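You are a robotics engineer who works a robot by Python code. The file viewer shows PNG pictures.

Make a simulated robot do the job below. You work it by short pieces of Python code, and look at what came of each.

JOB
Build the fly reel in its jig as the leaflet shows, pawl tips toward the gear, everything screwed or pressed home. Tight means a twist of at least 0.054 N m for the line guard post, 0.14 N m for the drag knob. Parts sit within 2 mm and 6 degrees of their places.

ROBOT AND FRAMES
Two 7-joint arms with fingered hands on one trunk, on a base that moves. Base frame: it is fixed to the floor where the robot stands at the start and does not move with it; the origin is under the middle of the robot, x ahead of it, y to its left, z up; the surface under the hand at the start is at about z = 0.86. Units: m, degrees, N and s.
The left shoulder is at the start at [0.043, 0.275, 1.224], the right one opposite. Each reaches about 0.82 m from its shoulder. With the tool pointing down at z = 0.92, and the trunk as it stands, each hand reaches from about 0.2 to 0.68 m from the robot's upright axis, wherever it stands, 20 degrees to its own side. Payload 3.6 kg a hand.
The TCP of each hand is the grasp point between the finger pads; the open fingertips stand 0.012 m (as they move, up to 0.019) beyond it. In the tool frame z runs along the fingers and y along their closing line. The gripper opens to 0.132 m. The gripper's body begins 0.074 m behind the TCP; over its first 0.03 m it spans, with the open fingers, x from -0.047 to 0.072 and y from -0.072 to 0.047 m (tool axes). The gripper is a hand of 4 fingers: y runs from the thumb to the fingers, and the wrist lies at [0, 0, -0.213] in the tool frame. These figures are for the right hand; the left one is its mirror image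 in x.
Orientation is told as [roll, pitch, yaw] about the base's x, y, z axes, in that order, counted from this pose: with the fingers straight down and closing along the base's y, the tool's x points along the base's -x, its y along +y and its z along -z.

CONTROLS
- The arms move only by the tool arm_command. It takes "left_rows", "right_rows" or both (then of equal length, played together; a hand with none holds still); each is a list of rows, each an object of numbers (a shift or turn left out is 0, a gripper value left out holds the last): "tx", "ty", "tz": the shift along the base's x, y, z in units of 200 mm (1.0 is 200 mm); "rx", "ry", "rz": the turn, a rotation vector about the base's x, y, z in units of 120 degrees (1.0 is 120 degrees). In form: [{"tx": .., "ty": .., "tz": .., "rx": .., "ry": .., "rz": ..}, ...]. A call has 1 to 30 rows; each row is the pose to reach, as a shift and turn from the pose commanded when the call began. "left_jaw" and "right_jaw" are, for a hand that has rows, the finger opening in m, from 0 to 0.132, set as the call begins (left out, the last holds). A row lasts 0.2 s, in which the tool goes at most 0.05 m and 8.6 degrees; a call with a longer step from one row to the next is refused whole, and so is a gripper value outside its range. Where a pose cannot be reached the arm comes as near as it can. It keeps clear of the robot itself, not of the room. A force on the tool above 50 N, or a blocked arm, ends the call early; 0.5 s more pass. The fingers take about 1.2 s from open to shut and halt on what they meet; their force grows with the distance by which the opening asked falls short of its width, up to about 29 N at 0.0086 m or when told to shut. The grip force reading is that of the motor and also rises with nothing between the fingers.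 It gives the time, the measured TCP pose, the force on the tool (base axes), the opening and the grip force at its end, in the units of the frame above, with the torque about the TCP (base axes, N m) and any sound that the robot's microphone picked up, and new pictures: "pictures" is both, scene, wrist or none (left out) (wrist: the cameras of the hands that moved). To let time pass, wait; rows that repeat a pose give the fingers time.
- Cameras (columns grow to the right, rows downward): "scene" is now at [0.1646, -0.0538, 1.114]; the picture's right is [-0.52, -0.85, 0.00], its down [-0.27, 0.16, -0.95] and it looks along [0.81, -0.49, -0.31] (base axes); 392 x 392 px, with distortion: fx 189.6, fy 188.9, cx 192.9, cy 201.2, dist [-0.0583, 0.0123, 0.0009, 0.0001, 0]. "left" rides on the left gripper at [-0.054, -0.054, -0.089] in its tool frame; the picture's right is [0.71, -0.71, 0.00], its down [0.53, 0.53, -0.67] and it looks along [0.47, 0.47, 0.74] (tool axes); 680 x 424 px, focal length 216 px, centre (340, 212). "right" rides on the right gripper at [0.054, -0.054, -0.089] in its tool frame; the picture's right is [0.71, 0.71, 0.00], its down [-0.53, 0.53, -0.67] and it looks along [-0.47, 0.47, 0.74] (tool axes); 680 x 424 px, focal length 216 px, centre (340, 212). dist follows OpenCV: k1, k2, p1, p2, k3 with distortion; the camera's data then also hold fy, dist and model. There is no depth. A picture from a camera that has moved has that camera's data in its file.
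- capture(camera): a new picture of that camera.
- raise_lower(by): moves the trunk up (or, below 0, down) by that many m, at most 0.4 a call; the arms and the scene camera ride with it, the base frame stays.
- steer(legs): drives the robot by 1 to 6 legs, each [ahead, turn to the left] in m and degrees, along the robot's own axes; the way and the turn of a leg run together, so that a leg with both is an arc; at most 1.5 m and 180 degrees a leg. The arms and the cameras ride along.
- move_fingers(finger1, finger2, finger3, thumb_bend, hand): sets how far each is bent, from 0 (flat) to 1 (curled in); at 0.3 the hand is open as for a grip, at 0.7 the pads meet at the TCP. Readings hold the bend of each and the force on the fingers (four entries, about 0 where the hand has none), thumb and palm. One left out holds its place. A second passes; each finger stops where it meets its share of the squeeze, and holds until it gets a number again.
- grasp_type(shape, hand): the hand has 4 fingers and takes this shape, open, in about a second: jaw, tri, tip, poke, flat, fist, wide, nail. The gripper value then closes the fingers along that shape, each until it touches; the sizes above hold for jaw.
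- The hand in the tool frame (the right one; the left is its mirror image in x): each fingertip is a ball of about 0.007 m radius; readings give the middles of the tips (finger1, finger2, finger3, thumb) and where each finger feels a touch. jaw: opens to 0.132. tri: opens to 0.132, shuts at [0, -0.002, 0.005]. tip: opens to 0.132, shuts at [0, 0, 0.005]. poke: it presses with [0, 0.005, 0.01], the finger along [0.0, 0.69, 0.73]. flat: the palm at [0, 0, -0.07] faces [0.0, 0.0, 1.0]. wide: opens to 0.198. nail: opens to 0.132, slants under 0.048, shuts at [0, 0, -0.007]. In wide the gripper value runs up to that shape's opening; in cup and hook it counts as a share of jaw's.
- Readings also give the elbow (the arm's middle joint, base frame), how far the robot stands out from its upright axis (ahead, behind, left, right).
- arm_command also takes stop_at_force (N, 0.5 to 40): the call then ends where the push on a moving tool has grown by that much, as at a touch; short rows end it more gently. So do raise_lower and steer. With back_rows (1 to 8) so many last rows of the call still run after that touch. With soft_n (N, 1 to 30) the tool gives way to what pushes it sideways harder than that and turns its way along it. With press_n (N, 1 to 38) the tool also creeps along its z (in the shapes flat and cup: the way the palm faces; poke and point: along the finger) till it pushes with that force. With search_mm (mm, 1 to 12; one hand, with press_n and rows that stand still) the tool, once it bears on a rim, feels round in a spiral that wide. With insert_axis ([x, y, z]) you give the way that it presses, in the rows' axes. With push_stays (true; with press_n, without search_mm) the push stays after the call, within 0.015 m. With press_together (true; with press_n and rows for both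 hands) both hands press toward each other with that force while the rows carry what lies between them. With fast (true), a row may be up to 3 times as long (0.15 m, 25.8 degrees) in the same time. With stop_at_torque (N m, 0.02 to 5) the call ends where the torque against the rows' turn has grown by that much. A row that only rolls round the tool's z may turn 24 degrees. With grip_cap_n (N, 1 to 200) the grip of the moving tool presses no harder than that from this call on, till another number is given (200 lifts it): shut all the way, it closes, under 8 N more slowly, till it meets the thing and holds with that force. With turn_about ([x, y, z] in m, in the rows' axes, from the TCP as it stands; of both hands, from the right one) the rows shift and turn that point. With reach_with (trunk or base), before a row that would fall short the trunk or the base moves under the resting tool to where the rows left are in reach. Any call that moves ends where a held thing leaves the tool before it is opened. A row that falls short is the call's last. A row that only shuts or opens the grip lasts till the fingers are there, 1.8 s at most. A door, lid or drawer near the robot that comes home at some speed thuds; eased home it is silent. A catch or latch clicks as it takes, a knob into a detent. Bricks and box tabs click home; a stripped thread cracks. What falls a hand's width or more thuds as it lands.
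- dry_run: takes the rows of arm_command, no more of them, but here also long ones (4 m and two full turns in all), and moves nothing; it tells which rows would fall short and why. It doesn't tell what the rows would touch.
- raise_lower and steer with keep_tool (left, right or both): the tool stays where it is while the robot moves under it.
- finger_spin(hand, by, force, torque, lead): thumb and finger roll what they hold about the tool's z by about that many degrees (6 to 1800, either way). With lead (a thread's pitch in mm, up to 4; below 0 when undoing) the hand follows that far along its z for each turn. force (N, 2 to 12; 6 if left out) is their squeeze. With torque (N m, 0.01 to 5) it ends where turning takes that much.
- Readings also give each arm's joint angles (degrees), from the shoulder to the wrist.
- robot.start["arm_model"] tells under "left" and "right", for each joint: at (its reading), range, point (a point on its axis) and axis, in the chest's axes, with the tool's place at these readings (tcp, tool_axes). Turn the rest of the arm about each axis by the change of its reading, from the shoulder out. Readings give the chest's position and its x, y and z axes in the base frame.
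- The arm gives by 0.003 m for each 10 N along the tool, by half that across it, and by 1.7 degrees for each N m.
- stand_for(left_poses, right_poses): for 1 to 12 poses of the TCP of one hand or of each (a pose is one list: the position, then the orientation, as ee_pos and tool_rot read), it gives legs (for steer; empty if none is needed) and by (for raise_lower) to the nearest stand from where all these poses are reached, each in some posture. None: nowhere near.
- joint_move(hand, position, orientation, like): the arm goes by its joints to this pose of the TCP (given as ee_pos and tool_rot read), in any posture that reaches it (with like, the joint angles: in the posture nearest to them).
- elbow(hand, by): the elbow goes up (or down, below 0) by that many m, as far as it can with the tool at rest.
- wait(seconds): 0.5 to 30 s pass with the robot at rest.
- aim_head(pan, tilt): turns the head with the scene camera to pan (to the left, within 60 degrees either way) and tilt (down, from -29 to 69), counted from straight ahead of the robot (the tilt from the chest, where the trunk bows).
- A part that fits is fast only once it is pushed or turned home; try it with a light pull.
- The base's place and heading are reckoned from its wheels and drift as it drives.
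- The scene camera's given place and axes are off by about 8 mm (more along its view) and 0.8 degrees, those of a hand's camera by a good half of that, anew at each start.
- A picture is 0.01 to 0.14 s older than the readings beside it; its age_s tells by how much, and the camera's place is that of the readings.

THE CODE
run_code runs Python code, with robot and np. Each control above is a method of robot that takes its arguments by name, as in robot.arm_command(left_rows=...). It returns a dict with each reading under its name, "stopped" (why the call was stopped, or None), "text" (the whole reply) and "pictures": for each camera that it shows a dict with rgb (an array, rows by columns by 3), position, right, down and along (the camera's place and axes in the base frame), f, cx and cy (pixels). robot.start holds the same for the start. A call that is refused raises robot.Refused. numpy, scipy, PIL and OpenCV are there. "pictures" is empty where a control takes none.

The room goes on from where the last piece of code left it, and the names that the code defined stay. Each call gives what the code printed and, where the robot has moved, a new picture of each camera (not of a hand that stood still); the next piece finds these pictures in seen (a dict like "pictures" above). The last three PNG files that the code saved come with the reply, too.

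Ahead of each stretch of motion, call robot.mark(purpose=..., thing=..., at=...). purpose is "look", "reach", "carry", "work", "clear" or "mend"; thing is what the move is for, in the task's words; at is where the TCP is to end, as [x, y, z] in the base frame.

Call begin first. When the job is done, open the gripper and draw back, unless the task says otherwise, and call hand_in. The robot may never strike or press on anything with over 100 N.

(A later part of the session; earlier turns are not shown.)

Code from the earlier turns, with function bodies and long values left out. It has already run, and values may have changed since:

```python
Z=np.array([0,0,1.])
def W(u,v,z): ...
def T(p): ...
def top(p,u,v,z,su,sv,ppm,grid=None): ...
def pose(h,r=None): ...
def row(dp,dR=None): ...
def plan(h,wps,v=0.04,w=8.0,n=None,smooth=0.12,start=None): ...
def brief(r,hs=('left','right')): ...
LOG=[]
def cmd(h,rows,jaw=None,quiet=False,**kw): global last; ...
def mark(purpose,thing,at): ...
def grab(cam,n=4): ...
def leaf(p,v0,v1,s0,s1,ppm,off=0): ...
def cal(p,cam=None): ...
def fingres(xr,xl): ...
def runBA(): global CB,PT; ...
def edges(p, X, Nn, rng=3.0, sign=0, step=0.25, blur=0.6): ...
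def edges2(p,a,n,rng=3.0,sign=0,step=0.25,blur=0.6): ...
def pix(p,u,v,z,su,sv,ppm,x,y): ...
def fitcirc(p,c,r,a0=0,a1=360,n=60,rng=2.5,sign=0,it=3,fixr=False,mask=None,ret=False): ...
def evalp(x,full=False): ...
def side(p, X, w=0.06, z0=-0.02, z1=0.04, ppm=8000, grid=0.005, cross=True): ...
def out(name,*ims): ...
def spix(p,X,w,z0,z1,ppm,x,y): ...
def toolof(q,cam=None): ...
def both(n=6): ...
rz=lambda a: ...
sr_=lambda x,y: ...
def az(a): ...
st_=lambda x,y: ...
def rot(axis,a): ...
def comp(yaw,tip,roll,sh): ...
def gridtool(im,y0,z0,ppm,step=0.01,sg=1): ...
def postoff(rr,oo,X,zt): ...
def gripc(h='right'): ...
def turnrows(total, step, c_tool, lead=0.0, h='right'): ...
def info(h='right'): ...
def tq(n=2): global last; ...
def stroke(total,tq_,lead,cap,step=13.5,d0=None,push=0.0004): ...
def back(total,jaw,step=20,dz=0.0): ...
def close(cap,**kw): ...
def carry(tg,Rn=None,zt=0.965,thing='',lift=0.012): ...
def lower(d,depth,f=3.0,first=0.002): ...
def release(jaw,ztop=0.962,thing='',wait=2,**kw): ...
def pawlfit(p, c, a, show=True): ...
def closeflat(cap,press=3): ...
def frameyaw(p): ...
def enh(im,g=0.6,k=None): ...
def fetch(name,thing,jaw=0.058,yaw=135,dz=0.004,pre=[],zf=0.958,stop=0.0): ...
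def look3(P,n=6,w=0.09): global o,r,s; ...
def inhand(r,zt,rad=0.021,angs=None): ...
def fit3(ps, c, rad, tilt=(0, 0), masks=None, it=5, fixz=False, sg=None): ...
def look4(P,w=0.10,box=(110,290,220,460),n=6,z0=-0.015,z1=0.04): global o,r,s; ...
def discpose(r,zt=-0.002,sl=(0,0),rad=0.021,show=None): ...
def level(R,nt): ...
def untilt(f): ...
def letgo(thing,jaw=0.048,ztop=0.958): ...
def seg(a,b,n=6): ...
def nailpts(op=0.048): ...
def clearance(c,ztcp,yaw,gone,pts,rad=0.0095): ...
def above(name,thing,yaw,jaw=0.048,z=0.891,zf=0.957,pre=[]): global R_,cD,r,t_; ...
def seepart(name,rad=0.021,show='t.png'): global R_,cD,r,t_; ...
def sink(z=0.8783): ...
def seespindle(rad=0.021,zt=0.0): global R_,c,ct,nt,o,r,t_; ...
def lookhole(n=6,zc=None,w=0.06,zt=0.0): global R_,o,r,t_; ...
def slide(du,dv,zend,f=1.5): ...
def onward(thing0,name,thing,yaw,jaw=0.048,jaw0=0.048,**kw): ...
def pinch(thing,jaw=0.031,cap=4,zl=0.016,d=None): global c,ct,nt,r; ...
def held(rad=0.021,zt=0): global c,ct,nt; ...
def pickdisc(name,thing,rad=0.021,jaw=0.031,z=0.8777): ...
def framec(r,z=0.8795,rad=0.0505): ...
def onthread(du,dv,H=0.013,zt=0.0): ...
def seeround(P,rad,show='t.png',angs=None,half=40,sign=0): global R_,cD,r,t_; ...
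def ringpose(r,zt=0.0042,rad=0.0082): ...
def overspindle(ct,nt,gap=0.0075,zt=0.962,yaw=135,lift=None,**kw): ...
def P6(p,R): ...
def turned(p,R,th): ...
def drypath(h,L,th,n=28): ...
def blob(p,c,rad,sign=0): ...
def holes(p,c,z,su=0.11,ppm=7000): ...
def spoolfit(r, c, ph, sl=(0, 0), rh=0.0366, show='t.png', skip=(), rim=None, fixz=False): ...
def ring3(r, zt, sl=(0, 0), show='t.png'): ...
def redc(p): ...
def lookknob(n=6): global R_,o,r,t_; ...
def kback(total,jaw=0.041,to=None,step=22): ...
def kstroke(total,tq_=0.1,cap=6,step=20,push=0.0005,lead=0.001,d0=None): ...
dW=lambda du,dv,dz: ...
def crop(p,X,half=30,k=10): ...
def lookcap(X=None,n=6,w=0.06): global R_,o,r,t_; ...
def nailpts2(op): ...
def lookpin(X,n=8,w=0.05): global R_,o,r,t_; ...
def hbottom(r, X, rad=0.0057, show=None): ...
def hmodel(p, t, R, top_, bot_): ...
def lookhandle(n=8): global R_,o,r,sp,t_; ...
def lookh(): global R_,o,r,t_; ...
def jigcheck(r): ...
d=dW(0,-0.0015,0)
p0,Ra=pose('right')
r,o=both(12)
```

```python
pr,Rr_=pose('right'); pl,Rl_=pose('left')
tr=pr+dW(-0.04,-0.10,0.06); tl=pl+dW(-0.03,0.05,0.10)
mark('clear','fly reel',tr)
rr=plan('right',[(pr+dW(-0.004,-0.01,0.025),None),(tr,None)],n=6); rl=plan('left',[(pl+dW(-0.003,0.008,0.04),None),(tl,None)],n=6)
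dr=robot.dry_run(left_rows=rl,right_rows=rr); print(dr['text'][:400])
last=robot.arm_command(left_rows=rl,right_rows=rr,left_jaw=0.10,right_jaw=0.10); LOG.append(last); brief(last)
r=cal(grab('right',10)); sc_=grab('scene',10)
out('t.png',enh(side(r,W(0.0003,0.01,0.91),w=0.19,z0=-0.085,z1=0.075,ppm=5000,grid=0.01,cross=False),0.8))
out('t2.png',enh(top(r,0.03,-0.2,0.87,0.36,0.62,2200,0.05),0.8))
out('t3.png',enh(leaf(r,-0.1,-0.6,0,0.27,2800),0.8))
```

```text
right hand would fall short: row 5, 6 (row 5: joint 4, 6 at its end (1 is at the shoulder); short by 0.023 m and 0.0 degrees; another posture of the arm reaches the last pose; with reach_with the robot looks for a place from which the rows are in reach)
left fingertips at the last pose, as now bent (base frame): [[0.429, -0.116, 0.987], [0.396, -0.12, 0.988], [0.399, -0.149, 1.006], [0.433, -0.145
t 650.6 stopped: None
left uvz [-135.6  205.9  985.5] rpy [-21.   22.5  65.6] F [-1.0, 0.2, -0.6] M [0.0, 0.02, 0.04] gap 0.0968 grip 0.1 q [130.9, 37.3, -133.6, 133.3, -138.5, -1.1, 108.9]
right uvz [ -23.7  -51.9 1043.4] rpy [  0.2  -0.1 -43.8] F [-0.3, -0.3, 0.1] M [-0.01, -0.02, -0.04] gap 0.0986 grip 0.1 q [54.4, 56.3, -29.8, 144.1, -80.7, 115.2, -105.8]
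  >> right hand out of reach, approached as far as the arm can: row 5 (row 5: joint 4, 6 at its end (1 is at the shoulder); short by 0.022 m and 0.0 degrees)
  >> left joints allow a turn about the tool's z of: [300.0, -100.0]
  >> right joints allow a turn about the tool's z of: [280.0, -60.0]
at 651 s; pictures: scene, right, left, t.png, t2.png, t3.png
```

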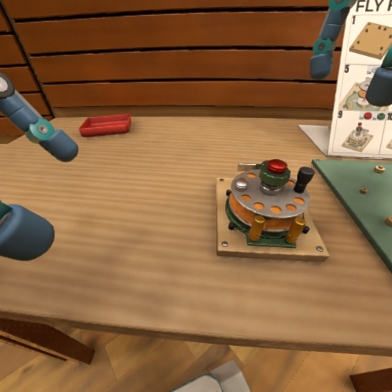

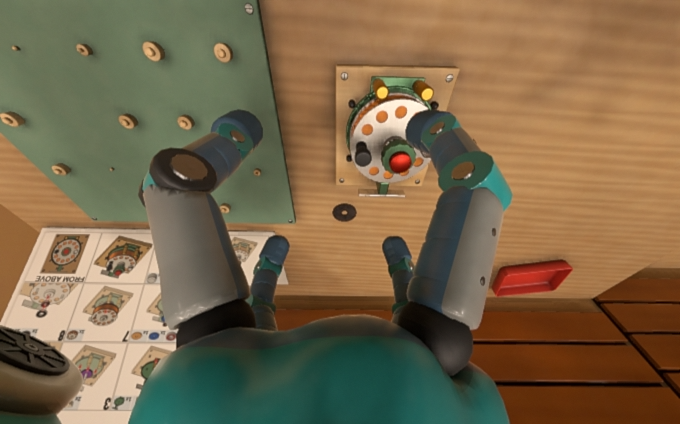

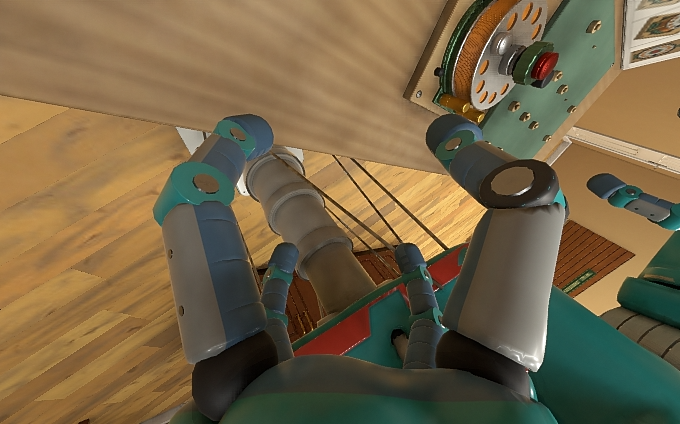

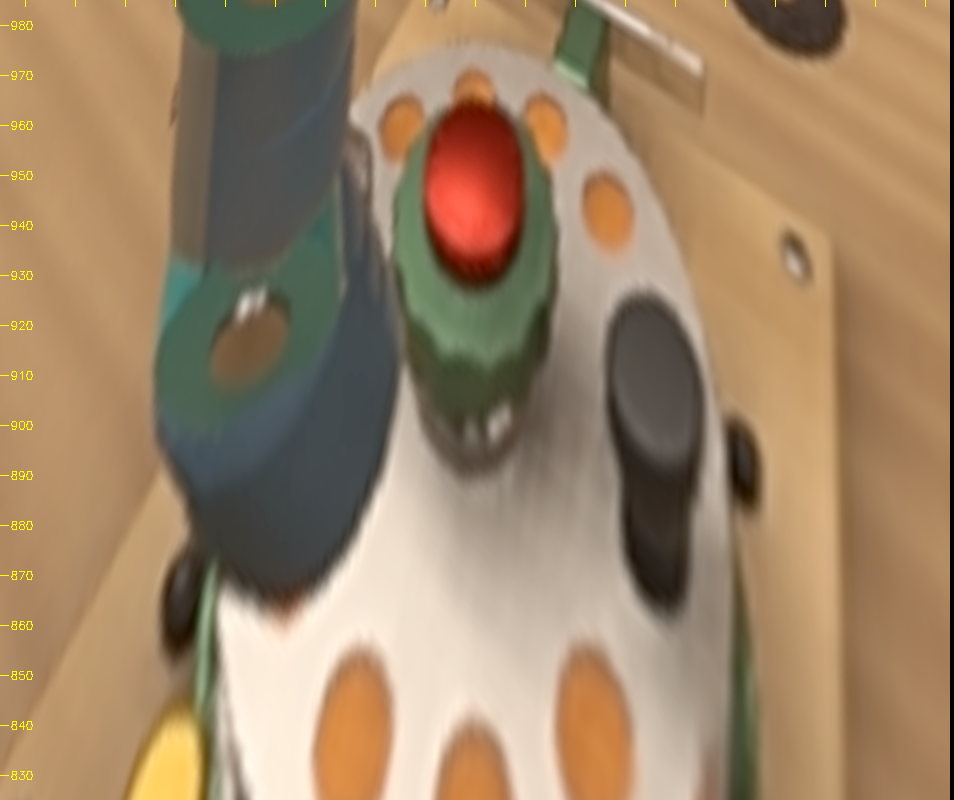

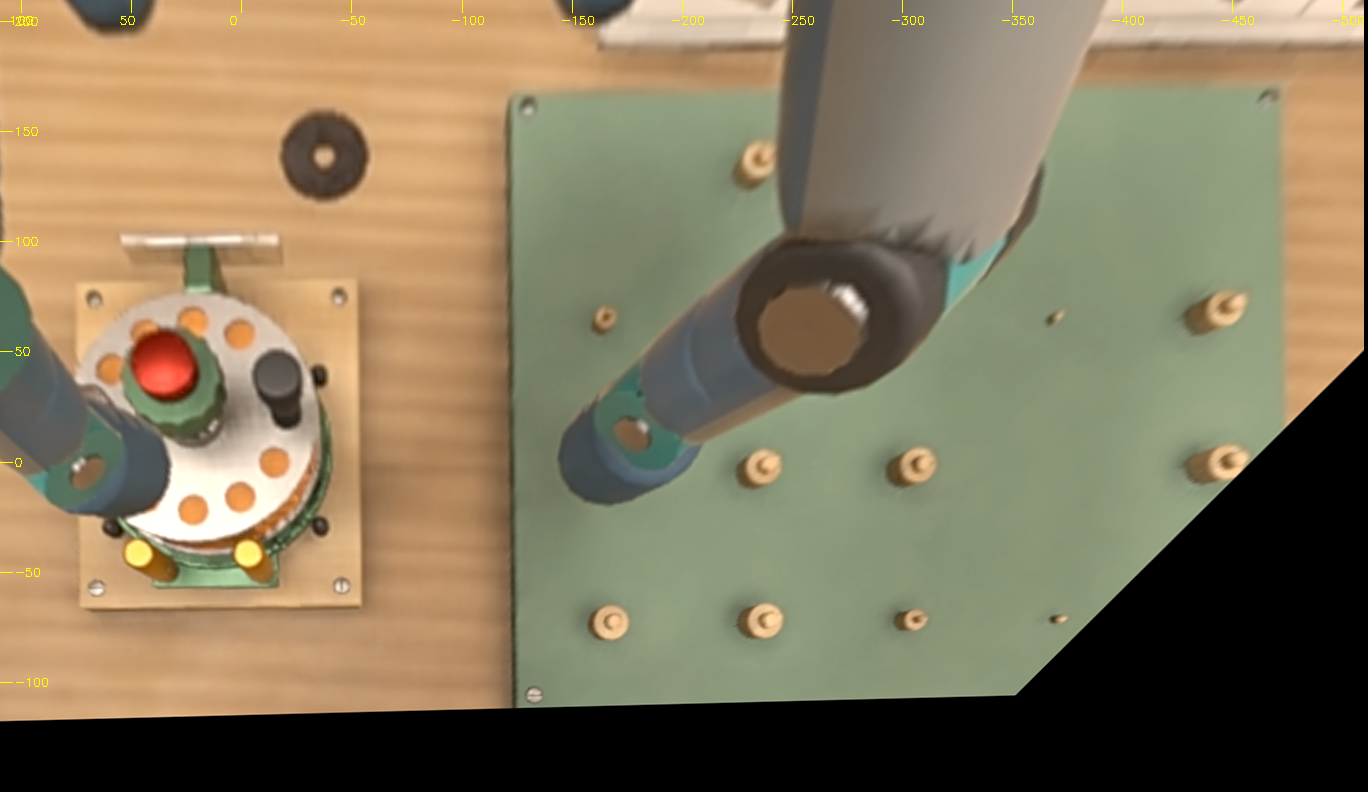

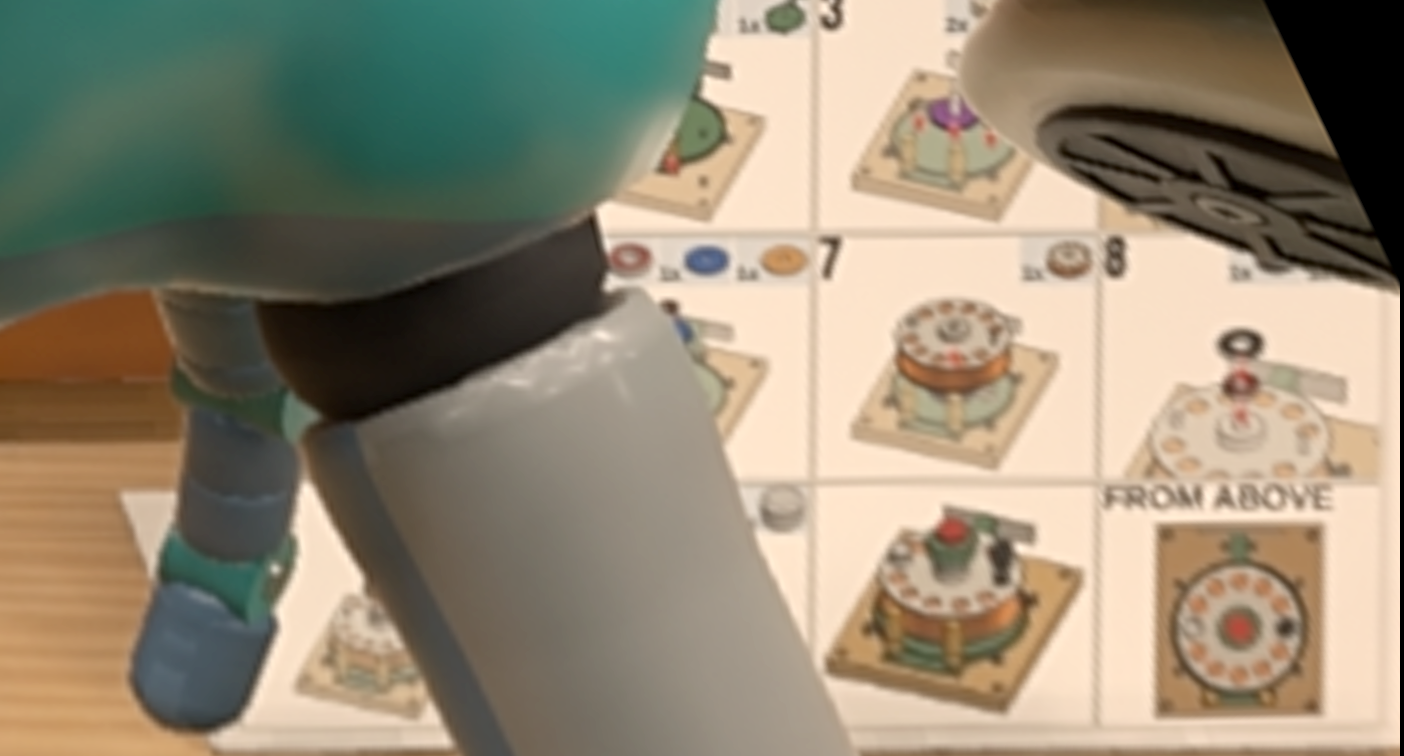

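Request:
hand_in()

```text
Handed in.
```

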